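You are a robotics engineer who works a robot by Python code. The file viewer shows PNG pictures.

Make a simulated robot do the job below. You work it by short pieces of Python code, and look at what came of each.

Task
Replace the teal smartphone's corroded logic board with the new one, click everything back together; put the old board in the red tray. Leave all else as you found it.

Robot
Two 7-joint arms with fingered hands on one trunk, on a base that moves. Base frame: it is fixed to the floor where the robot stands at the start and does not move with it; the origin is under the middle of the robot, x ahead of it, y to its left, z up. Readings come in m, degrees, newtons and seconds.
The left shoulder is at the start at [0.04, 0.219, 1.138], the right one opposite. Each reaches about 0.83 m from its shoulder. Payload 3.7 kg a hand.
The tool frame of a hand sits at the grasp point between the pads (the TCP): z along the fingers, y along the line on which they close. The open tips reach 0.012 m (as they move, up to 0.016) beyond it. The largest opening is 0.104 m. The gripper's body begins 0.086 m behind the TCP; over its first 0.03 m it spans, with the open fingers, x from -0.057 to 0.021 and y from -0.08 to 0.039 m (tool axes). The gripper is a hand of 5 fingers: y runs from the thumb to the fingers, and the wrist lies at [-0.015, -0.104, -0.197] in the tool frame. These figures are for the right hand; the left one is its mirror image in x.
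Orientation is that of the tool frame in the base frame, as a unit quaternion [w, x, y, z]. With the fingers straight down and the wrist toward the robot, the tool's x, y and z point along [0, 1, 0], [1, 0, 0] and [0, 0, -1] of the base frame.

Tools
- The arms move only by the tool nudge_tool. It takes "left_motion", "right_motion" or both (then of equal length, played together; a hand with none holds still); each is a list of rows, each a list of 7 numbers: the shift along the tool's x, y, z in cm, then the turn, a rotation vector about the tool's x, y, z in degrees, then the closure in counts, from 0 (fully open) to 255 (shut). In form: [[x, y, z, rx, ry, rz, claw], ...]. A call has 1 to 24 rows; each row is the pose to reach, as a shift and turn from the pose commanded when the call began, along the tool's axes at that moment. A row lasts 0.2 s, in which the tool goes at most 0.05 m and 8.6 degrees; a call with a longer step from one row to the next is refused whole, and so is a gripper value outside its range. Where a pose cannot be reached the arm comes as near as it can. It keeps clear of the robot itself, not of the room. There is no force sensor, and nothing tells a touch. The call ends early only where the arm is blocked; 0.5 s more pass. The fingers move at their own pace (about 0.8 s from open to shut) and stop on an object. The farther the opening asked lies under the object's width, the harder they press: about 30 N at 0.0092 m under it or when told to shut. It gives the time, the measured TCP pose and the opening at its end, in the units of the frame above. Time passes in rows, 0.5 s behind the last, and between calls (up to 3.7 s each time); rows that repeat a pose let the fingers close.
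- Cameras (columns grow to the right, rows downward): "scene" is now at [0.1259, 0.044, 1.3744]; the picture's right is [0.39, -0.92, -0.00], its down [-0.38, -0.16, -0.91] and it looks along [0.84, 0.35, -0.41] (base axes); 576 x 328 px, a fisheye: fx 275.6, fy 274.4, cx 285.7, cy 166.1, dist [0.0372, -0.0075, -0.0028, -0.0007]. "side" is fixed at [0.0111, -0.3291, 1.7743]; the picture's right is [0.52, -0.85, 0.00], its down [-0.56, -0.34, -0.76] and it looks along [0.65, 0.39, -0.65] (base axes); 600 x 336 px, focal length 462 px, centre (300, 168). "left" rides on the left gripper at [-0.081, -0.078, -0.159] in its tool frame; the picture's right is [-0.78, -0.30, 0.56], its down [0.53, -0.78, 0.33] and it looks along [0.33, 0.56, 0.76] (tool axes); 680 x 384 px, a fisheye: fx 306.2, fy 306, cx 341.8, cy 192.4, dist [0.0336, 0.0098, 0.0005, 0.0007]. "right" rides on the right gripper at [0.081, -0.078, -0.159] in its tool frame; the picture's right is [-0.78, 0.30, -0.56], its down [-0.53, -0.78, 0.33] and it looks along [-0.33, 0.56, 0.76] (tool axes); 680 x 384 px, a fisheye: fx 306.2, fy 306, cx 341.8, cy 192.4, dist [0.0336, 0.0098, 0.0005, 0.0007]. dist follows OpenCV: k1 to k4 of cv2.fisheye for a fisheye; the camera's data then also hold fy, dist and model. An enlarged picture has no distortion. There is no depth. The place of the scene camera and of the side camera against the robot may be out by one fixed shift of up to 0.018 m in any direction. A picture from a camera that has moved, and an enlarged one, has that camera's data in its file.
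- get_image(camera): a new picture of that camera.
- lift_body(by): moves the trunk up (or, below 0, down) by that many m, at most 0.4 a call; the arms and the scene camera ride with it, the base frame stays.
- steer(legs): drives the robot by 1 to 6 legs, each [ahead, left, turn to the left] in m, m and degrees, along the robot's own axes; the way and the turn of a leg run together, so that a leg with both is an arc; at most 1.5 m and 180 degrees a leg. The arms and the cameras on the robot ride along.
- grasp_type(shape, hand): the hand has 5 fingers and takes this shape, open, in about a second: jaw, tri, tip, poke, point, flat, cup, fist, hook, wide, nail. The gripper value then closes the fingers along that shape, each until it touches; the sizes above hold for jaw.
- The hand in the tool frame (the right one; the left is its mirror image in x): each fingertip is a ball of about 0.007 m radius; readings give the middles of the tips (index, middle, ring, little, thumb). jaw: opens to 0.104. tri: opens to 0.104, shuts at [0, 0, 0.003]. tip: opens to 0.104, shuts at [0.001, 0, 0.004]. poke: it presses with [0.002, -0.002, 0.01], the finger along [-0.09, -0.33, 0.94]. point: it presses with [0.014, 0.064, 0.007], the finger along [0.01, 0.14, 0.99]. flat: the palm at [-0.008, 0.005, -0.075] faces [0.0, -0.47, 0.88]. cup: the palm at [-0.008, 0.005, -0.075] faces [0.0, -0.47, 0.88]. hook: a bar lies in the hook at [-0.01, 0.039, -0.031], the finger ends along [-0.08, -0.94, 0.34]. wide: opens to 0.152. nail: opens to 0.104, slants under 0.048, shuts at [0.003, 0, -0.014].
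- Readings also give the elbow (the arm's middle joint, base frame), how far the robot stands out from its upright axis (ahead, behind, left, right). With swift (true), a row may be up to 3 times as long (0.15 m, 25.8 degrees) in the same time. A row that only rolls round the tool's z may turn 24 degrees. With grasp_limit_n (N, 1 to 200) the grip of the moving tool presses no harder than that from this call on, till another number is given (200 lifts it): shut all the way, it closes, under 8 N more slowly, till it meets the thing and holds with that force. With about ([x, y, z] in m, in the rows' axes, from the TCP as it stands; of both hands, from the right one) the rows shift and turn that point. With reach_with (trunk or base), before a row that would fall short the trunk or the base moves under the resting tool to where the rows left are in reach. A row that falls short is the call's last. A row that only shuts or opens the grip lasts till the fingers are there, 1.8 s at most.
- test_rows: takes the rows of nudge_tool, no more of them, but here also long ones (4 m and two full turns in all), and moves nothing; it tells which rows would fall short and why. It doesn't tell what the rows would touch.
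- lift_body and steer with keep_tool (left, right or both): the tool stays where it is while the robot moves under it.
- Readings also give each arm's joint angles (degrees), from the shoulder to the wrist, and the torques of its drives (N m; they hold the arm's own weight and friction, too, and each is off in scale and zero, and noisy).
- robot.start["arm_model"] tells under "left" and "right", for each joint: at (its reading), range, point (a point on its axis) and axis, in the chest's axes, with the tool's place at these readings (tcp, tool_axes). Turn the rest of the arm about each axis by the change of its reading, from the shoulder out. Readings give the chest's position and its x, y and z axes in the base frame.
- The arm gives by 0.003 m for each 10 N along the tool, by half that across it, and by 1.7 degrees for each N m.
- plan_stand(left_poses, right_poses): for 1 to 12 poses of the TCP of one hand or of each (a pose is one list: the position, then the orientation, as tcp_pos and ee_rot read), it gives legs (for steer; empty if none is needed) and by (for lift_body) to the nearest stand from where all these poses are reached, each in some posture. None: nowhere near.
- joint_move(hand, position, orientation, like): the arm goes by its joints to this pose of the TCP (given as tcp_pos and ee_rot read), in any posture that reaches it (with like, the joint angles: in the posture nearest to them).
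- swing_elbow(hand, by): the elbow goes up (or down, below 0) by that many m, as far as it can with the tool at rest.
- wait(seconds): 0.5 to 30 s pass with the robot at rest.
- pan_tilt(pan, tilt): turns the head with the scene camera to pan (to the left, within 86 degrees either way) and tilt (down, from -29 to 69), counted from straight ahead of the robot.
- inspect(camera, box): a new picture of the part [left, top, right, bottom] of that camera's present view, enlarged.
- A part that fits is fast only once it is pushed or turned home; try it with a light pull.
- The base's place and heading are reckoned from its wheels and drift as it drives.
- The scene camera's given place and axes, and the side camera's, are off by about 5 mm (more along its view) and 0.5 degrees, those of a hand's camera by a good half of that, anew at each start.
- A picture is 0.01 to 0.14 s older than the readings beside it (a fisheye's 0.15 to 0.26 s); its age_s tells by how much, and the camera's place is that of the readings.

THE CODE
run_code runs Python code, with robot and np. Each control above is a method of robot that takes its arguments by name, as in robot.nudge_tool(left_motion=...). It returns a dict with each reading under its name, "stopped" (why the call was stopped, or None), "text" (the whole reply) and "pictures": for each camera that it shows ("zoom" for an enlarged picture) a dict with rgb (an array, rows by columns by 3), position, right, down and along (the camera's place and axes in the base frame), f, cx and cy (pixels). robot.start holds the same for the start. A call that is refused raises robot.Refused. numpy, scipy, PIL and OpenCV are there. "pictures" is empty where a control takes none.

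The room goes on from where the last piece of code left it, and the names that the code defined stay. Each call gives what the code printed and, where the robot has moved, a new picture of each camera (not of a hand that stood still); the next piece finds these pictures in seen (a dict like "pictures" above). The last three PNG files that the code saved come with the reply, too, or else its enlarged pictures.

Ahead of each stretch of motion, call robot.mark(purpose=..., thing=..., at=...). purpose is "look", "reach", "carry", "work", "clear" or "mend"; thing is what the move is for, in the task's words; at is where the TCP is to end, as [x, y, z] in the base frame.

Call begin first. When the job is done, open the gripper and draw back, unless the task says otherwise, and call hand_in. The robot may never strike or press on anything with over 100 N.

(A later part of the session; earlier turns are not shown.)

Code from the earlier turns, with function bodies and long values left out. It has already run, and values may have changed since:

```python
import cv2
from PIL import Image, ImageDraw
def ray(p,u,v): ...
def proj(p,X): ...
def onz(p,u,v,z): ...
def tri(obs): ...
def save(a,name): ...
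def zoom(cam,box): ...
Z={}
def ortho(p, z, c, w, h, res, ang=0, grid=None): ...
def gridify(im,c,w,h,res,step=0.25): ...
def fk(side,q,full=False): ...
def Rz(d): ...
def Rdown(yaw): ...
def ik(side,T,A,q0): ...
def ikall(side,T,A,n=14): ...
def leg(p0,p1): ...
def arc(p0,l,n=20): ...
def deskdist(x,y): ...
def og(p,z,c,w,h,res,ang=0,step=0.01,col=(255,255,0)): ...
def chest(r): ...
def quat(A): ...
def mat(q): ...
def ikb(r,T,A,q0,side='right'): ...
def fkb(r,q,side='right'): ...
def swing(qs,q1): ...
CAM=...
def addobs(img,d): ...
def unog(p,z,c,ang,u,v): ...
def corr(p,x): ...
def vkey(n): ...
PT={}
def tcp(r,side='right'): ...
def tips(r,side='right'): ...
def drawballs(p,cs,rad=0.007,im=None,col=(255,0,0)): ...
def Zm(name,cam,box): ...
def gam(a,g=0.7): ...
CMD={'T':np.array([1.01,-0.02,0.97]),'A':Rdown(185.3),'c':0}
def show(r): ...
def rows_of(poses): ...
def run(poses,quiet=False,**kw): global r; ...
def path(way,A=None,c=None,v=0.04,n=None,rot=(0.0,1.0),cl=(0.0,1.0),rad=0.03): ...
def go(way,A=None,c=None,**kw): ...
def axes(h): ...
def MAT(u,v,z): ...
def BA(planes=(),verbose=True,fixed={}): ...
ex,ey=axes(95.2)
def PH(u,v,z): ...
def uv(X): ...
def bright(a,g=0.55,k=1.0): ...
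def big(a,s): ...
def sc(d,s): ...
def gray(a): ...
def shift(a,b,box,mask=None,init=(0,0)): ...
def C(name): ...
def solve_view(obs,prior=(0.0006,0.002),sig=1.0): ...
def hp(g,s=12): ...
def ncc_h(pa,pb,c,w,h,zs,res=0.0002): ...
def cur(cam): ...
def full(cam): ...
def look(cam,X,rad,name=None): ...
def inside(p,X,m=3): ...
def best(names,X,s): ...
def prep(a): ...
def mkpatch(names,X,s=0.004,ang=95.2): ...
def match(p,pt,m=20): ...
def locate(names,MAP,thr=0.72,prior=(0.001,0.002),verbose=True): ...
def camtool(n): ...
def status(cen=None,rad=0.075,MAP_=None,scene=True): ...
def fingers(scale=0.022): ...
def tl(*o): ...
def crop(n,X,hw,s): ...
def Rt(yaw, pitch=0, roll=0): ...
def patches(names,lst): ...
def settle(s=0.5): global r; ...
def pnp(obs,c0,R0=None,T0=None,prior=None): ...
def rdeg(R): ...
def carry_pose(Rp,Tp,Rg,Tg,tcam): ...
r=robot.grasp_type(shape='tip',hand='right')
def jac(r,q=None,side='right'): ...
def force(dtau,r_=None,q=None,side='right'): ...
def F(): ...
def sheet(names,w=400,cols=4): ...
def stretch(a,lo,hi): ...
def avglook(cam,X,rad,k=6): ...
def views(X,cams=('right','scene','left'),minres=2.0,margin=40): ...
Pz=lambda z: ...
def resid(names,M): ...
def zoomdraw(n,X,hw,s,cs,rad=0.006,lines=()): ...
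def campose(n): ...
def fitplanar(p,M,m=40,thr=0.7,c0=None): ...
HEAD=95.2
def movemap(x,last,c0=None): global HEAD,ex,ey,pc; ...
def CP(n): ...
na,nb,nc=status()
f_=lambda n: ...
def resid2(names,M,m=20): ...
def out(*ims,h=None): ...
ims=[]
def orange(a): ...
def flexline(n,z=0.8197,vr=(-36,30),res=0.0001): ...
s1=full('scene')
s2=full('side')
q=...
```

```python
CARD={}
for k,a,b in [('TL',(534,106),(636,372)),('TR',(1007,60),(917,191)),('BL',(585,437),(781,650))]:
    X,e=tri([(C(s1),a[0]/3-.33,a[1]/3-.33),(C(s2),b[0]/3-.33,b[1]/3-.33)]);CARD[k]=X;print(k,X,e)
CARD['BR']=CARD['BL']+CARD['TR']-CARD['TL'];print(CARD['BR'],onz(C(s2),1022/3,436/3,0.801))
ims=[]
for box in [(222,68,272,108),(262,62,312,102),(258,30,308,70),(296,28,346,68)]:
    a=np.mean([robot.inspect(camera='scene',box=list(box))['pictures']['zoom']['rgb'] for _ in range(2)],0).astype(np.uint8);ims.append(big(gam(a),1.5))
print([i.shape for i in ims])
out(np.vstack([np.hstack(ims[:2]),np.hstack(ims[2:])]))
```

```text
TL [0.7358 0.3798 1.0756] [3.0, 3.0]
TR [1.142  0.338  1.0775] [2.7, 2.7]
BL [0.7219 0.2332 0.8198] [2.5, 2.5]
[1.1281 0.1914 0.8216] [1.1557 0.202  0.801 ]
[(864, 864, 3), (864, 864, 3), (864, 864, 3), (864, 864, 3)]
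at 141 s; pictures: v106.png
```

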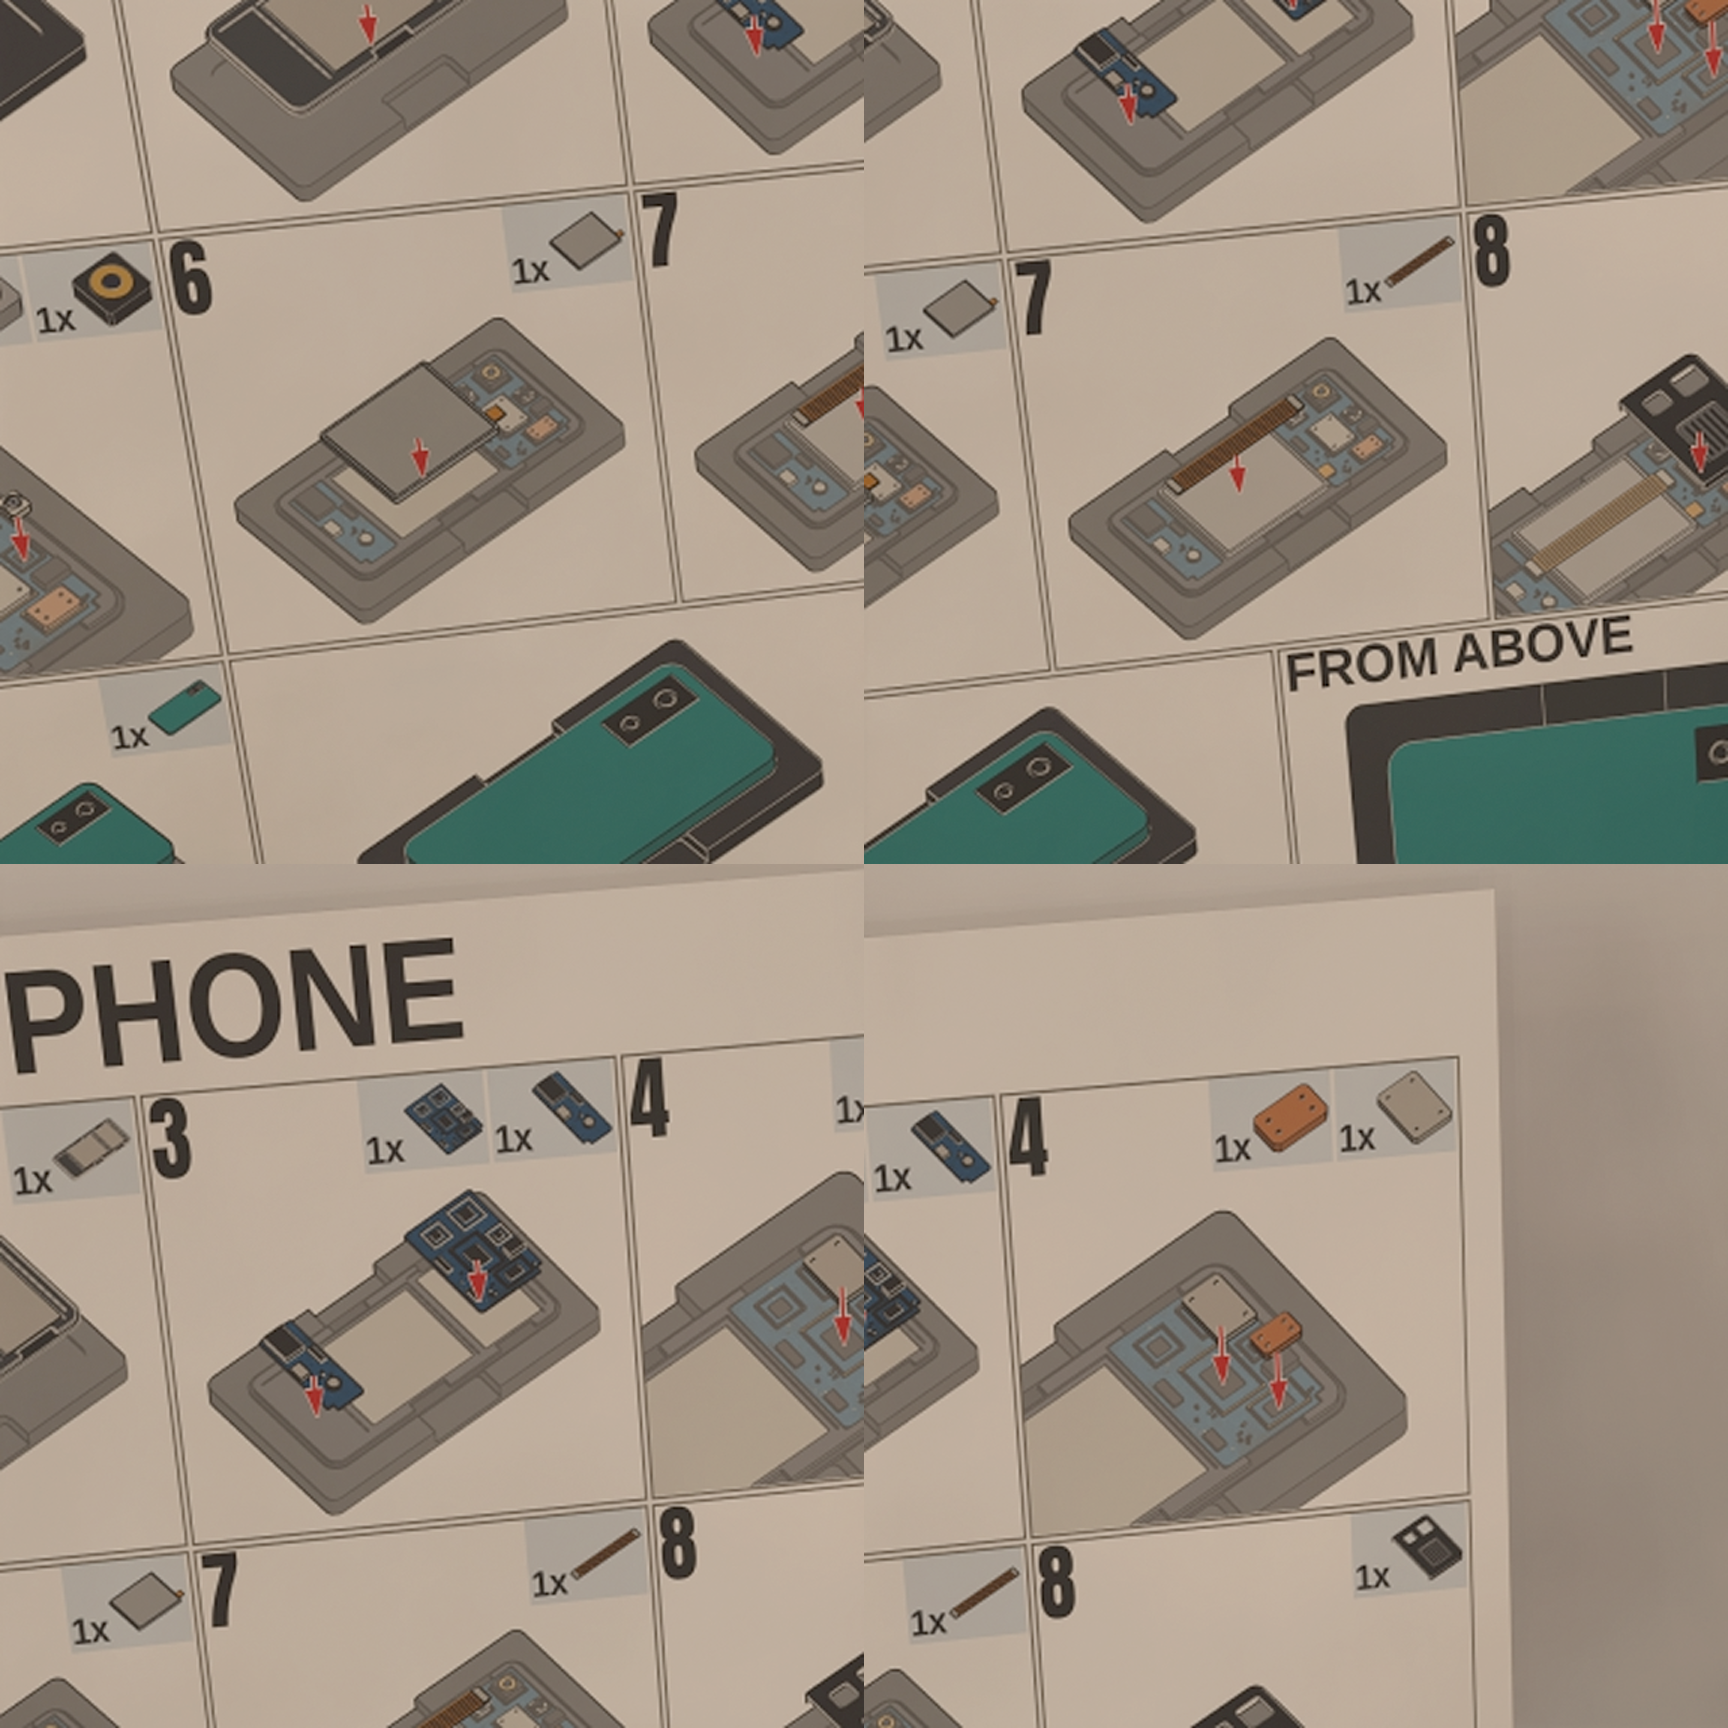

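```python
print({k:uv(PT[k]).tolist() for k in('pip','dip','tip','bi','bt') if np.size(PT[k])==3})
L=[k for k in Z if k[0]=='z' and 60<=int(k[1:])<=215]
print([(k,CAM[k][0:2]) for k in L])
def sheet(names,w=380,cols=5):
    ims=[]
    for n in names:
        im=Z[n]['rgb'];s=w/max(im.shape[:2]);a=np.zeros((w,w,3),np.uint8);b=cv2.resize(gam(im),None,fx=s,fy=s,interpolation=cv2.INTER_AREA)[:w,:w];a[:b.shape[0],:b.shape[1]]=b
        a=Image.fromarray(a); ImageDraw.Draw(a).text((4,4),n,fill=(255,255,0)); ims.append(np.array(a))
    while len(ims)%cols: ims.append(np.zeros_like(ims[0]))
    out(np.vstack([np.hstack(ims[i:i+cols]) for i in range(0,len(ims),cols)]))
L=[k for k in L if CAM[k]!='side']
sheet(L[:25]);sheet(L[25:50]);sheet(L[50:75])
```

```text
{'pip': [-103.3, -104.4, 1006.0], 'dip': [-112.3, -102.6, 981.9], 'tip': [-5.6, -95.6, 988.3], 'bi': [-49.6, -8.5, 861.5], 'bt': [51.0, 2.5, 860.9]}
[('z60', 'sc'), ('z62', 'ri'), ('z63', 'ri'), ('z65', 'sc'), ('z66', 'sc'), ('z67', 'ri'), ('z68', 'ri'), ('z69', 'sc'), ('z70', 'sc'), ('z71', 'sc'), ('z72', 'sc'), ('z74', 'si'), ('z77', 'ri'), ('z78', 'ri'), ('z80', 'sc'), ('z81', 'sc'), ('z82', 'ri'), ('z84', 'ri'), ('z85', 'ri'), ('z87', 'sc'), ('z88', 'sc'), ('z89', 'ri'), ('z91', 'si'), ('z93', 'ri'), ('z95', 'ri'), ('z96', 'ri'), ('z98', 'sc'), ('z99', 'sc'), ('z101', 'ri'), ('z102', 'ri'), ('z104', 'sc'), ('z105', 'sc'), ('z106', 'ri'), ('z108', 'si'), ('z110', 'ri'), ('z111', 'ri'), ('z113', 'sc'), ('z114', 'sc'), ('z115', 'ri'), ('z117', 'si'), ('z119', 'ri'), ('z120', 'ri'), ('z122', 'sc'), ('z123', 'sc'), ('z124', 'ri'), ('z126', 'si'), ('z128', 'ri'), ('z130', 'sc'), ('z132', 'si'), ('z134', 'ri'), ('z136', 'sc'), ('z138', 'si'), ('z139', 'sc'), ('z140', 'sc'), ('z141', 'si'), ('z143', 'ri'), ('z144', 'ri'), ('z146',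 'sc'), ('z147', 'sc'), ('z148', 'ri'), ('z150', 'ri'), ('z151', 'ri'), ('z153', 'ri'), ('z154', 'ri'), ('z156', 'sc'), ('z157', 'sc'), ('z158', 'ri'), ('z160', 'ri'), ('z161', 'ri'), ('z163', 'sc'), ('z164', 'sc'), ('z165', 'ri'), ('z167', 'ri'), ('z168', 'ri'), ('z170', 'sc'), ('z171', 'sc'), ('z172', 'ri'), ('z174', 'ri'), ('z175', 'ri'), ('z177', 'sc'), ('z178', 'sc'), ('z179', 'ri'), ('z181', 'ri'), ('z182', 'ri'), ('z184', 'sc'), ('z185', 'sc'), ('z186', 'ri'), ('z187', 'ri'), ('z188', 'ri'), ('z190', 'ri'), ('z191', 'ri'), ('z193', 'ri'), ('z194', 'ri'), ('z196', 'sc'), ('z197', 'sc'), ('z198', 'ri'), ('z200', 'ri'), ('z201', 'ri'), ('z203', 'sc'), ('z204', 'sc'), ('z206', 'si'), ('z208', 'ri'), ('z209', 'ri'), ('z211', 'sc'), ('z212', 'sc'), ('z214', 'si'), ('z215', 'ri')]
at 141 s; pictures: v107.png, v108.png, v109.png
```

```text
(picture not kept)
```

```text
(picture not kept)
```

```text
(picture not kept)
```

```python
def PH0(u,v,z): # phone frame before the jig moved
    e1,e2=axes(95.2);return np.array([1.0648,0.0746,z])+e1*u/1000+e2*v/1000
def uv0(X):
    e1,e2=axes(95.2);d=X-np.array([1.0648,0.0746,0]);return np.round([d@e1*1000,d@e2*1000,X[2]*1000],1)
for n in('z151','z154','z161','z168','z191','z194','z209','z218'):
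    t,A=camtool(n);print(n,uv0(t),rdeg(A@Rdown(185.2).T))
out(big(bright(Z['z172']['rgb'],0.55),1.4),big(bright(Z['z171']['rgb'][200:400,130:400],0.55),4.76))
```

```text
z151 [ -7.7  -7.3 810.7] [-0.  -0.  -0.1]
z154 [ -7.9  -7.2 810.9] [-0.  -0.  -0.1]
z161 [ -6.7  -6.9 810.3] [ 0.  -0.  -0.1]
z168 [ -8.   -6.4 810. ] [ 0.1  0.  -0.1]
z191 [ -6.7 -48.4 809.7] [-0.  -0.1 -0.1]
z194 [ -5.5 -48.7 809.2] [-0.1 -0.2 -0.1]
z209 [ -6.6 -48.6 813.8] [ 0.1 -0.1 -0.1]
z218 [ -5.6 -30.1 834.4] [ 0.1 -0.1 -0.1]
scaled by 0.8583
at 141 s; pictures: v110.png
```

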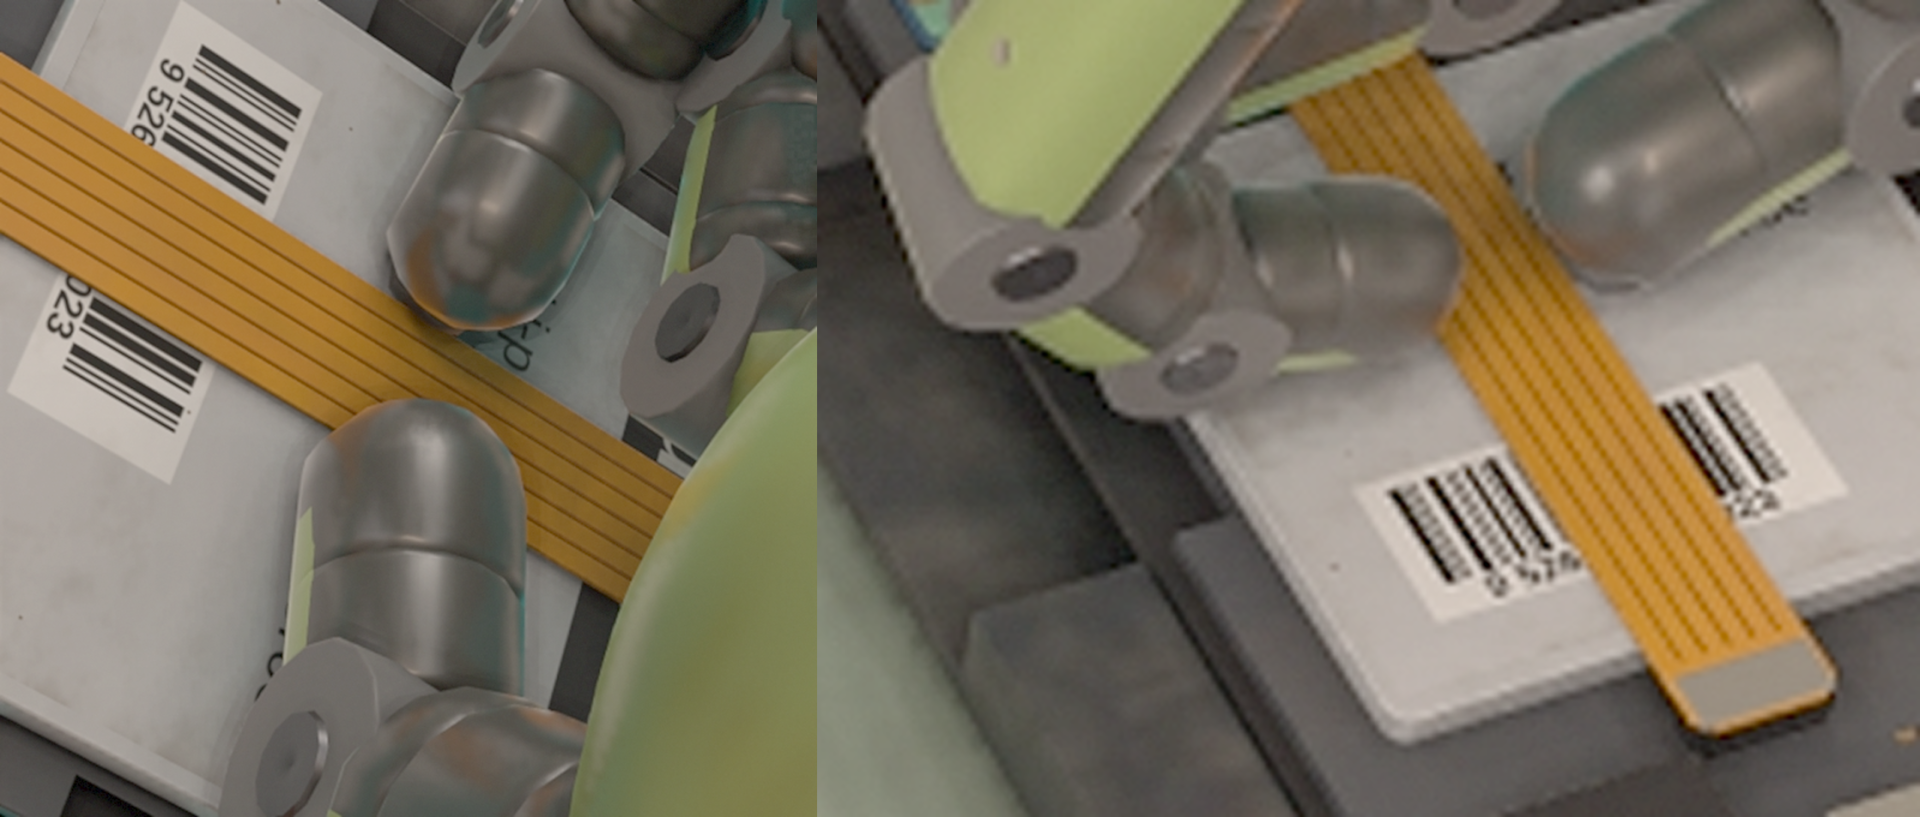

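```python
def cr(n,x0,y0,w,s,g=0.45): 
    a=Image.fromarray(big(bright(Z[n]['rgb'][y0:y0+w,x0:x0+w],g),s));ImageDraw.Draw(a).text((4,4),'%s %d %d x%g'%(n,x0,y0,s),fill=(255,255,0));return np.array(a)
out(np.vstack([np.hstack([cr('z172',300,140,200,3),cr('z165',300,100,200,3),cr('z148',290,100,200,3)]),np.hstack([cr('z171',240,200,100,6),cr('z164',260,210,100,6),cr('z147',310,190,100,6)])]))
out(np.vstack([np.hstack([cr('z67',190,280,200,3),cr('z106',340,40,200,3),cr('z124',340,50,200,3)]),np.hstack([cr('z70',230,240,100,6),cr('z70',60,280,100,6),cr('z136',380,10,100,6)])]))
```

```text
at 141 s; pictures: v111.png, v112.png
```

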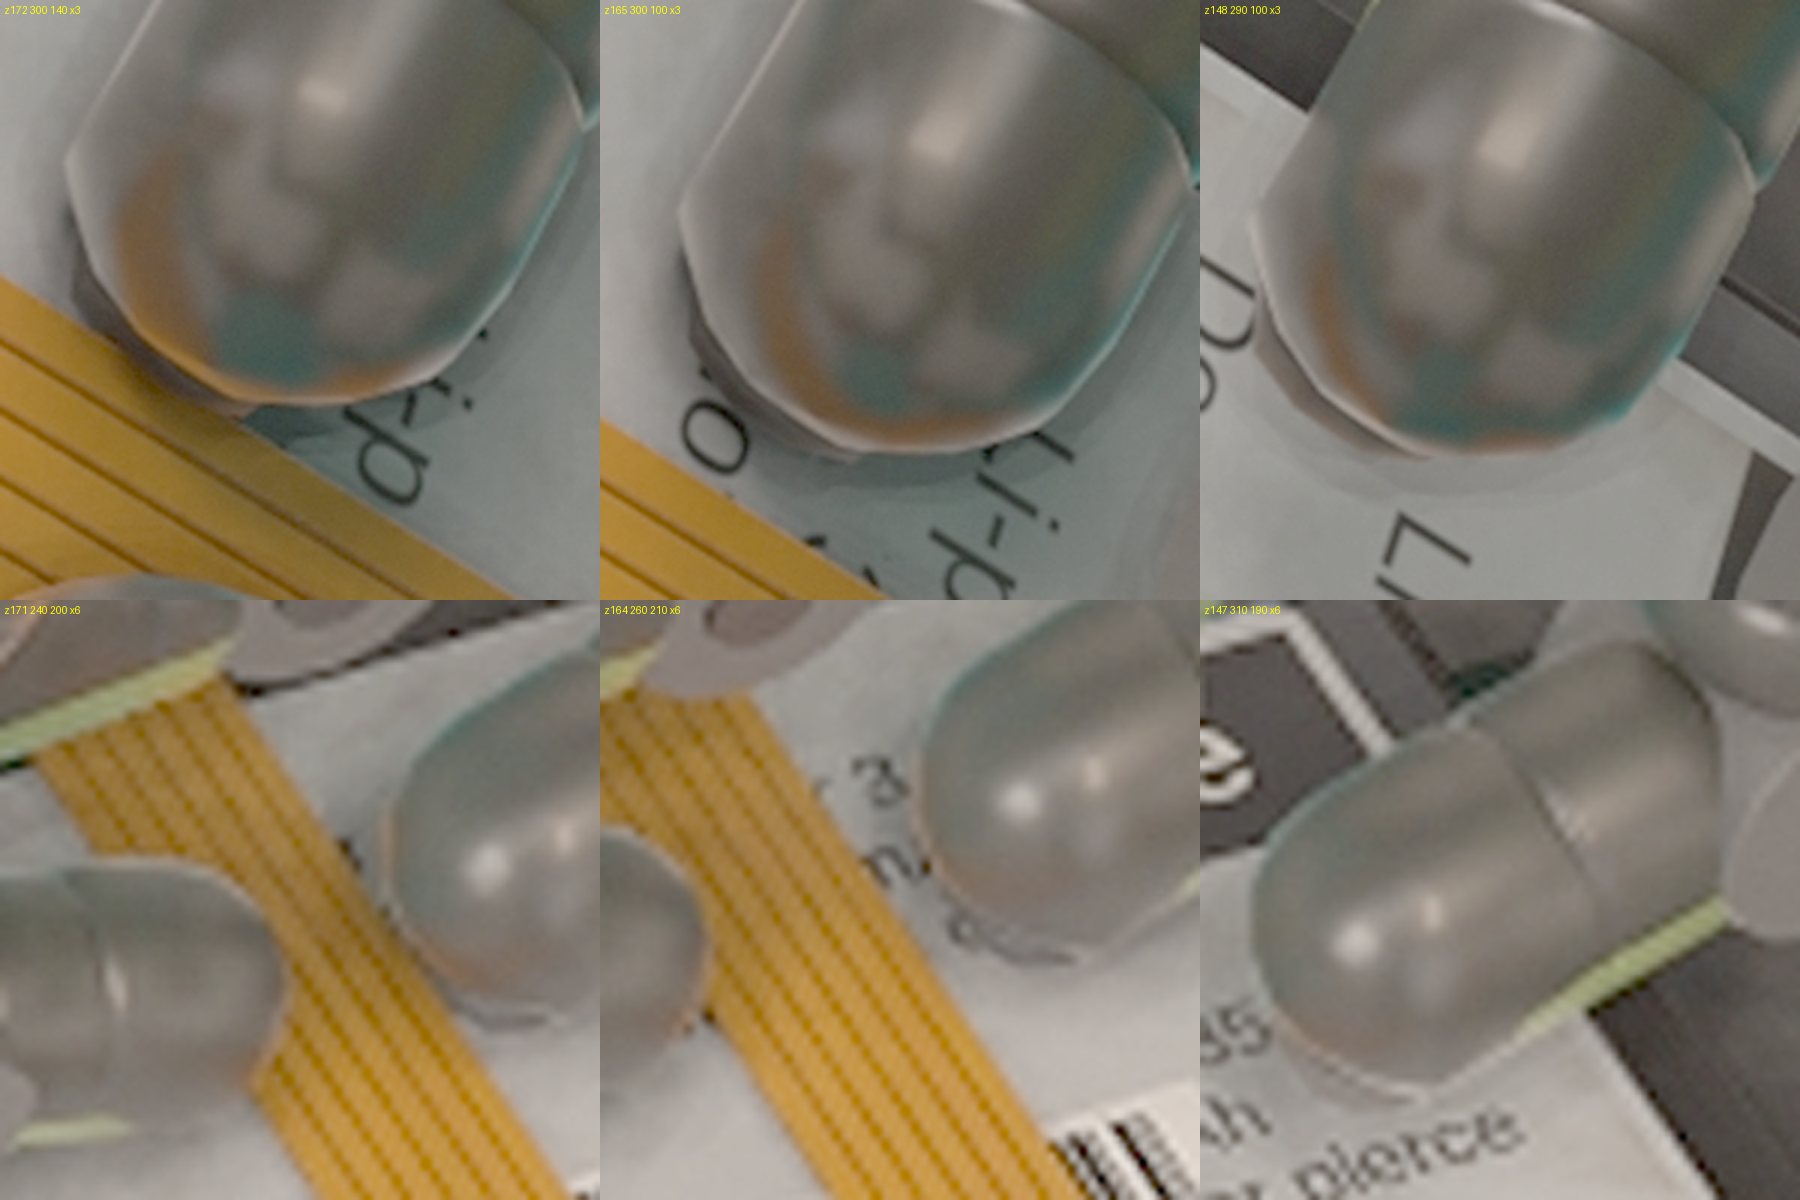

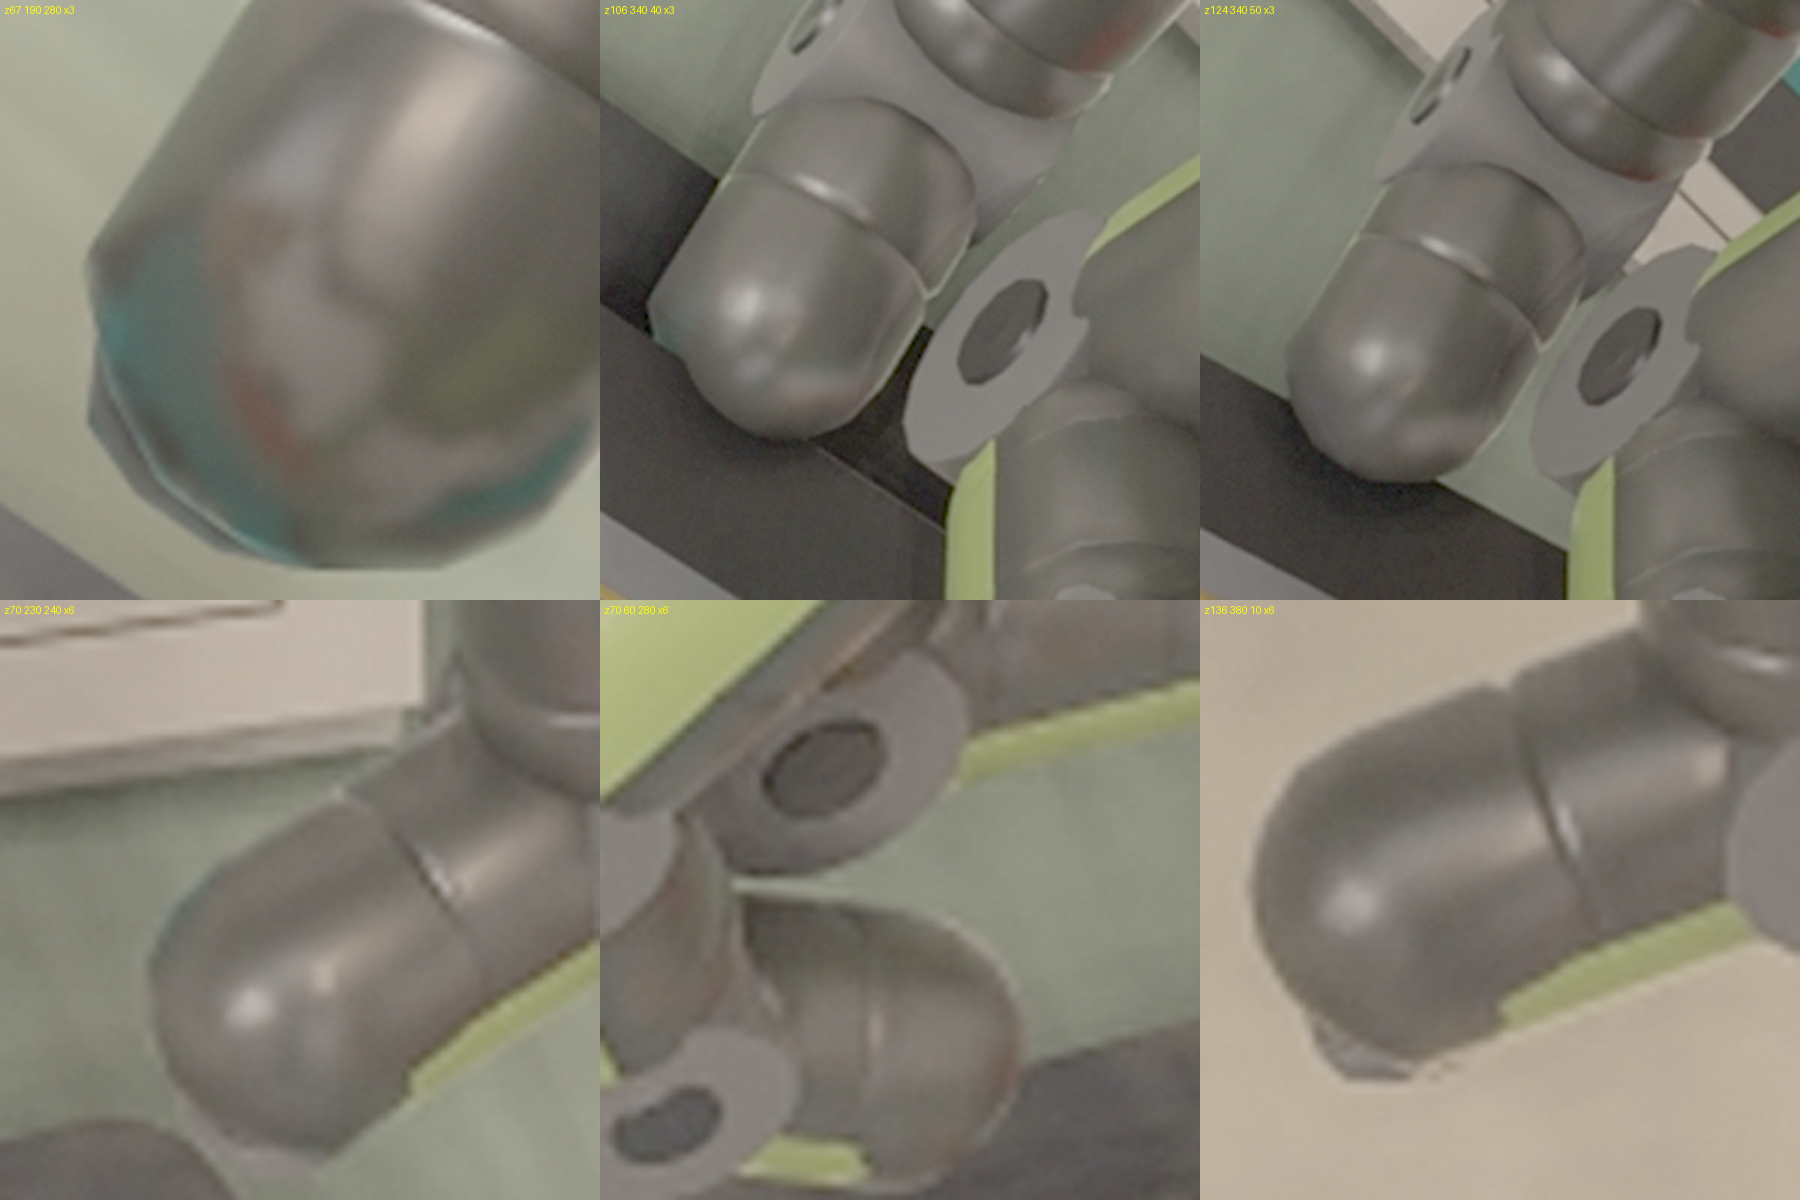

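```python
AF=Rdown(HEAD+90+16)
pinch=PH(-5.4,-9.2,0)
P=pinch-AF@np.array([0.003,-0.0008,0])+ex*0.0015-ey*0.0023;P[2]=0.8145
robot.mark(purpose='reach',thing='flex cable',at=P.tolist())
r=robot.grasp_type(shape='nail',hand='right');CMD['c']=0
go([P+[0,0,0.016],P],AF,195,n=8,cl=(0,0.45),rot=(0,0.7),rad=0.005,grasp_limit_n=5)
settle();F()
n1,n2,n3=status()
t,A=camtool(n1);print([uv(t+A@np.array(r['right_fingertips'][i])) for i in(0,4)],flexline(n2))
out(gam(Z[n2]['rgb']),gam(Z[n3]['rgb']))
```

```text
t 144.7 stop None tcp [1.0619 0.0632 0.8138] err mm [ 1.2  0.2 -0.7] deg [-0.09  0.07  0.13] w 0.0243 
  tips [0.0023, 0.0185, -0.0143] [-0.0087, -0.0044, -0.0467] [0.0022, -0.0199, -0.014] 
  q [61.2, 57.9, -69.0, 74.4, 114.1, -82.9, -93.4] tau [10.19, 5.9, 6.43, 1.73, 0.6, -0.06, -0.04] chest [0.7909, -0.4231, 1.1374]
t 145.2 stop None tcp [1.0619 0.0632 0.8139] err mm [ 1.2  0.2 -0.6] deg [-0.09  0.07  0.13] w 0.0243 
  tips [0.0023, 0.0185, -0.0143] [-0.0087, -0.0044, -0.0467] [0.0022, -0.0199, -0.014] 
  q [61.2, 57.9, -69.0, 74.4, 114.1, -82.8, -93.5] tau [10.1, 6.08, 6.56, 1.88, 0.52, -0.16, -0.01] chest [0.7909, -0.4231, 1.1374]
  F [ 0.4 -0.9  0.6]
locate right 28 patches; offset [ 1.97 -0.35  1.8  -0.9  -0.05 -2.03] median res 0.59
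cam TCP [ -6.7  -6.7 814.1] cmd [ -5.5  -8.8 814.5] read [ -4.3  -8.7 813.9] rot [ 0.06  0.03 -0.02]
locate scene 33 patches; offset [-0.34 -1.58  1.41 -0.97 -2.35  0.85] median res 0.52
[array([-23.9, -14. , 828.4]), array([ 13. ,  -3.4, 828. ])] {'n': 53, 'v': (np.float64(-36.0), np.float64(22.0)), 'ang': 15.91, 'u0': -0.15, 'w': 12.41}
at 145 s; pictures: scene, right, side, v113.png
```

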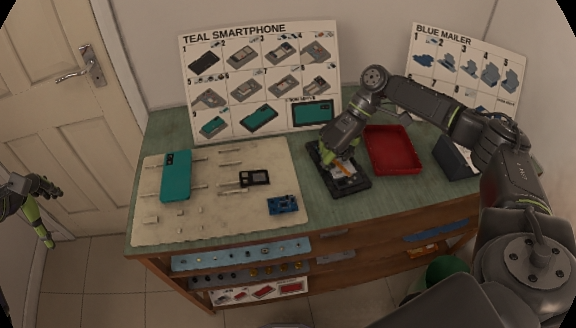

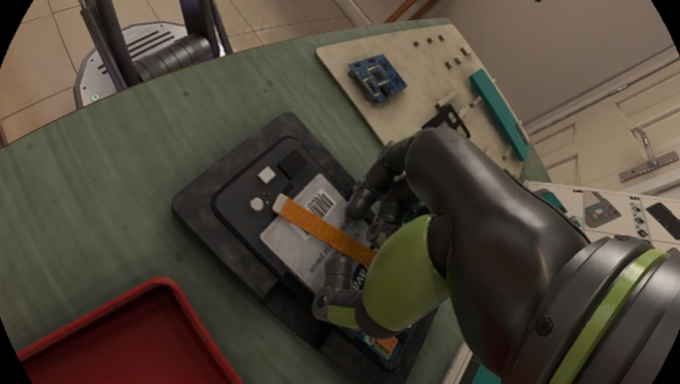

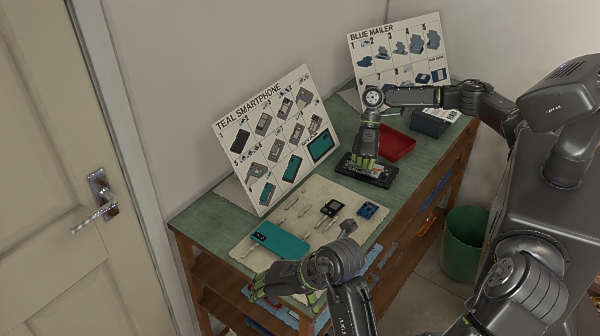

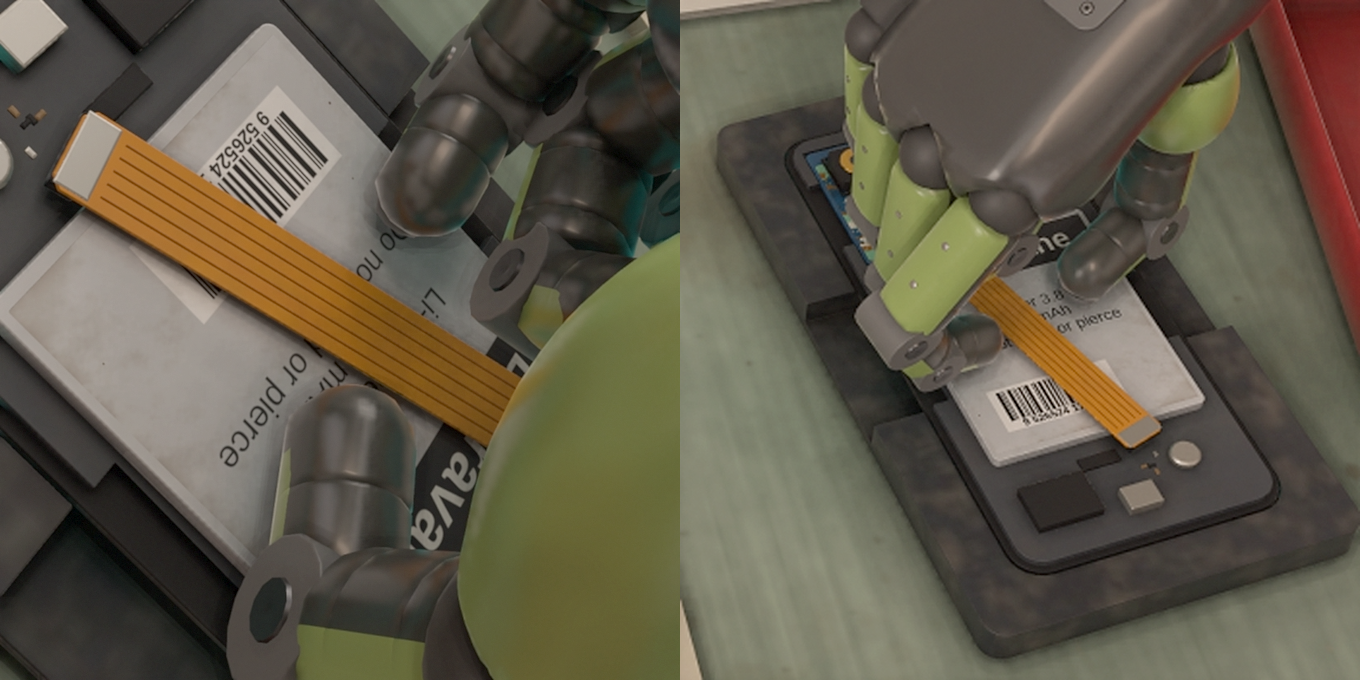

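```python
P=CMD['T'].copy();P[2]=0.8082;P-=ey*0.0004
run([((CMD['T']+P)/2,AF,195),(P,AF,195),(P,AF,195),(P,AF,255)],grasp_limit_n=5)
F()
n1,n2,n3=status()
t,A=camtool(n1);print([uv(t+A@np.array(r['right_fingertips'][i])) for i in(0,4)],flexline(n1),flexline(n3))
out(gam(Z[look('right',PH(-5.4,-9.2,0.82),0.028)]['rgb']),gam(Z[look('scene',PH(-5.4,-9.2,0.82),0.05)]['rgb']))
```

```text
t 146.5 stop None tcp [1.0603 0.0625 0.8095] err mm [-0.5 -0.1  1.3] deg [ 0.04  0.25 -0.03] w 0.0145 
  tips [0.0038, 0.0121, -0.0145] [-0.0087, -0.0044, -0.0467] [0.0021, -0.0145, -0.015] 
  q [60.7, 57.6, -68.9, 73.9, 114.1, -82.5, -94.0] tau [8.83, 5.55, 5.35, 0.92, 0.03, -0.1, -0.11] chest [0.7902, -0.4213, 1.1378]
  F [ 0.9 -0.6 -3.3]
locate right 30 patches; offset [ 1.04  0.09 -0.12 -0.43 -0.24 -1.2 ] median res 0.69
cam TCP [ -7.5  -6.5 809.9] cmd [ -5.5  -9.2 808.2] read [ -6.   -9.3 809.5] rot [ 0.07  0.13 -0.02]
locate scene 34 patches; offset [-0.44 -1.56  1.41 -0.9  -2.28  0.94] median res 0.64
[array([-18. , -13.5, 824.5]), array([  7.1,  -4.6, 824.9])] {'n': 35, 'v': (np.float64(-35.0), np.float64(21.0)), 'ang': 6.49, 'u0': 0.53, 'w': 12.82} {'n': 25, 'v': (np.float64(-36.0), np.float64(-4.0)), 'ang': 7.51, 'u0': 1.99, 'w': 12.49}
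at 154 s; pictures: scene, right, side, v114.png
```

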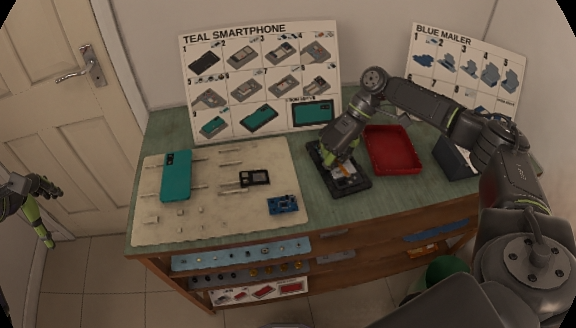

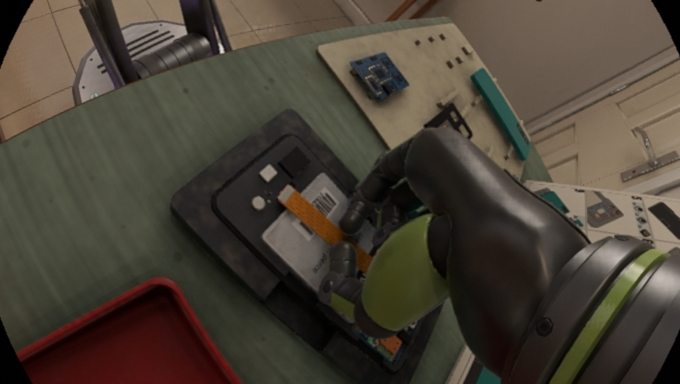

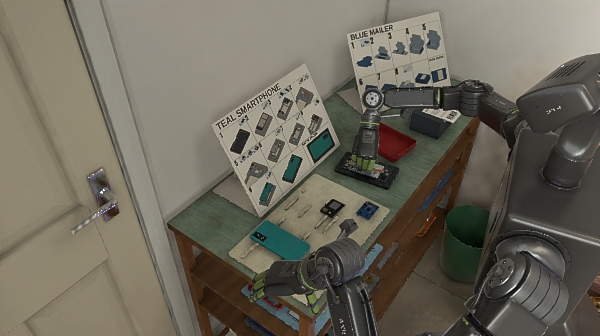

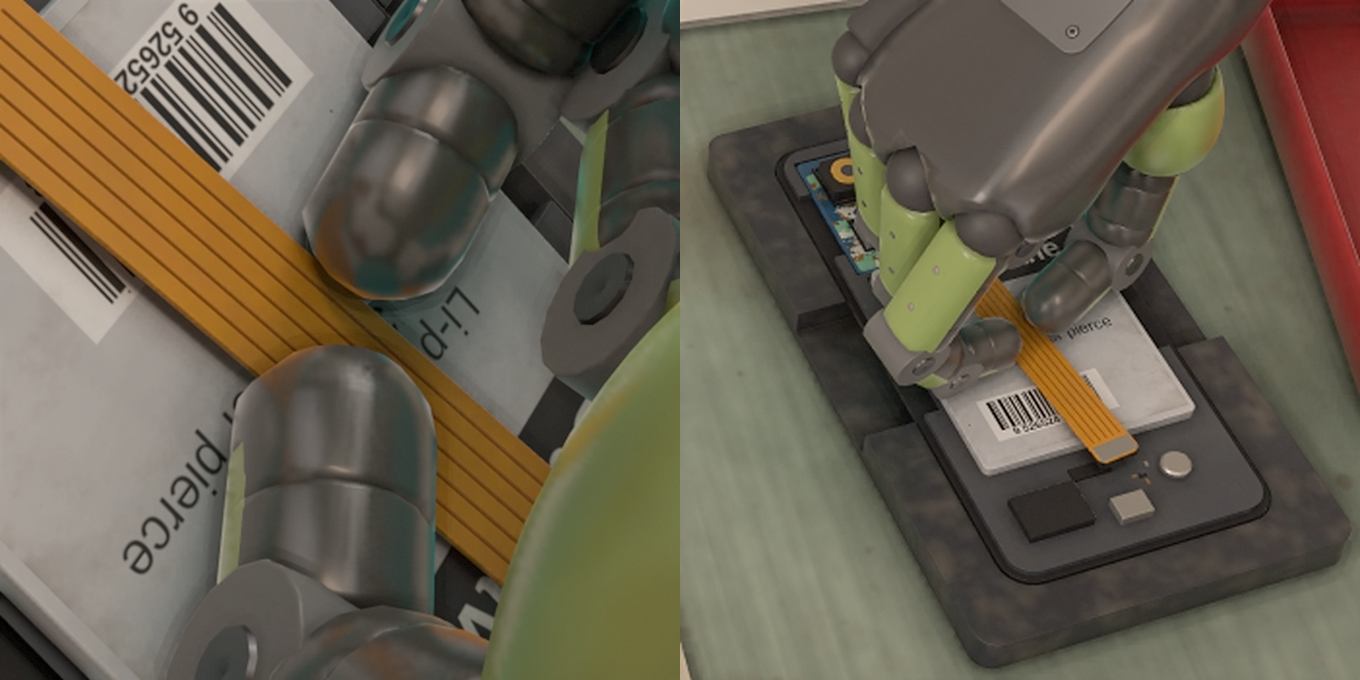

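```python
print(flexline(look('right',PH(0,0,0.815),0.11)))
P=CMD['T'].copy()
robot.mark(purpose='carry',thing='flex cable',at=(P+[0,0,0.02]).tolist())
run([(P+[0,0,0.004],AF,255),(P+[0,0,0.010],AF,255),(P+[0,0,0.018],AF,255)])
F()
a=look('right',CMD['T']+[0,0,0.01],0.055);b=look('scene',CMD['T']+[0,0,0.01],0.07)
out(gam(Z[a]['rgb']),gam(Z[b]['rgb']))
```

```text
{'n': 33, 'v': (np.float64(-36.0), np.float64(18.0)), 'ang': 9.31, 'u0': 1.98, 'w': 12.73}
t 160.4 stop None tcp [1.0594 0.0626 0.8258] err mm [-1.4  0.  -0.4] deg [-0.09  0.07  0.13] w 0.0 
  tips [0.0041, 0.0059, -0.0144] [-0.0079, -0.0036, -0.048] [0.0022, -0.0082, -0.0149] 
  q [62.0, 58.4, -68.2, 75.5, 114.1, -84.0, -92.0] tau [10.7, 5.38, 6.7, 1.41, 0.59, -0.17, -0.03] chest [0.7909, -0.4229, 1.1379]
  F [ 0.4 -0.8  1.2]
at 160 s; pictures: scene, right, side, v115.png
```

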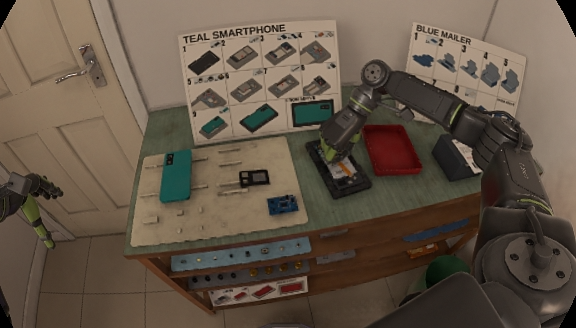

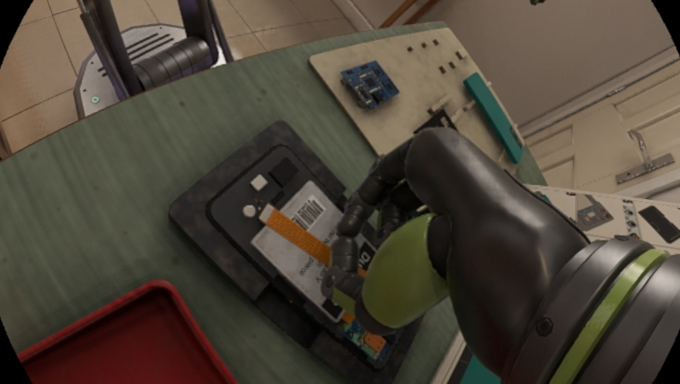

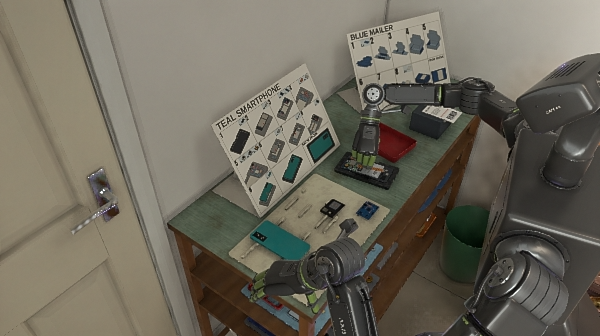

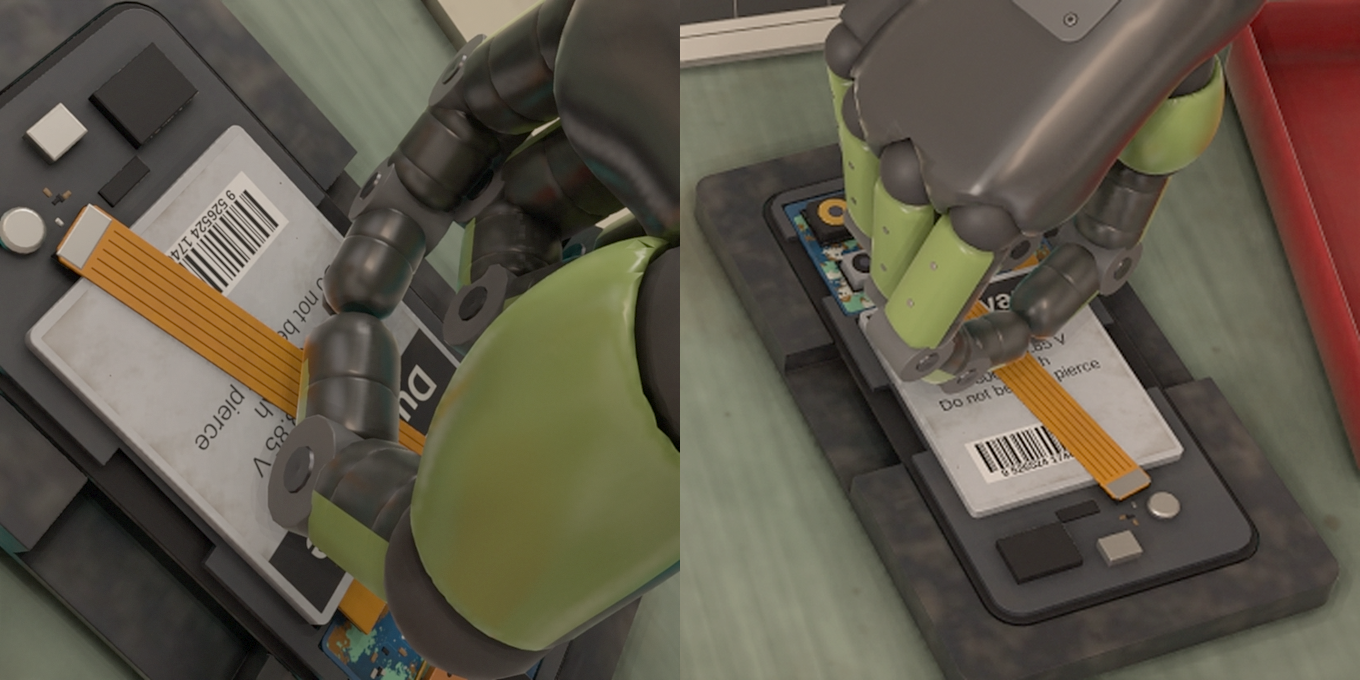

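```python
settle()
n1,n2,n3=status()
a=look('right',PH(5,-35,0.82),0.04);b=look('scene',PH(0,-20,0.82),0.06)
print(flexline(n1),flexline(a),flexline(b),flexline(n3))
out(stretch(og(CP(n1),0.8197,PH(-5.5,-9.6,0),0.08,0.11,0.00015,HEAD,0.01),5,170),stretch(og(CP(n3),0.8197,PH(-5.5,-9.6,0),0.08,0.11,0.00015,HEAD,0.01),5,170),gam(Z[a]['rgb']))
```

```text
t 160.9 stop None tcp [1.0594 0.0626 0.8258] err mm [-1.4  0.  -0.4] deg [-0.09  0.07  0.13] w 0.0 
  tips [0.0038, 0.0044, -0.0145] [-0.0078, -0.004, -0.0495] [0.0031, -0.0073, -0.016] 
  q [62.0, 58.4, -68.2, 75.5, 114.1, -84.0, -92.1] tau [10.55, 5.25, 6.51, 1.82, 0.55, -0.07, -0.01] chest [0.7909, -0.4229, 1.1379]
locate right 30 patches; offset [ 0.51 -0.35  0.53 -0.38 -0.5  -0.19] median res 0.70
cam TCP [ -7.4  -6.8 826.5] cmd [ -5.5  -9.2 826.2] read [ -6.8  -9.1 825.8] rot [0.04 0.06 0.02]
locate scene 36 patches; offset [-0.71 -1.27  1.48 -0.53 -1.84  0.54] median res 0.69
{'n': 41, 'v': (np.float64(-36.0), np.float64(7.0)), 'ang': 11.74, 'u0': 6.49, 'w': 11.94} {'n': 38, 'v': (np.float64(-36.0), np.float64(7.0)), 'ang': 11.7, 'u0': 6.52, 'w': 12.04} {'n': 33, 'v': (np.float64(-36.0), np.float64(5.0)), 'ang': 11.49, 'u0': 6.18, 'w': 12.35} {'n': 35, 'v': (np.float64(-36.0), np.float64(5.0)), 'ang': 11.5, 'u0': 6.16, 'w': 12.35}
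at 161 s; pictures: scene, side, v116.png
```

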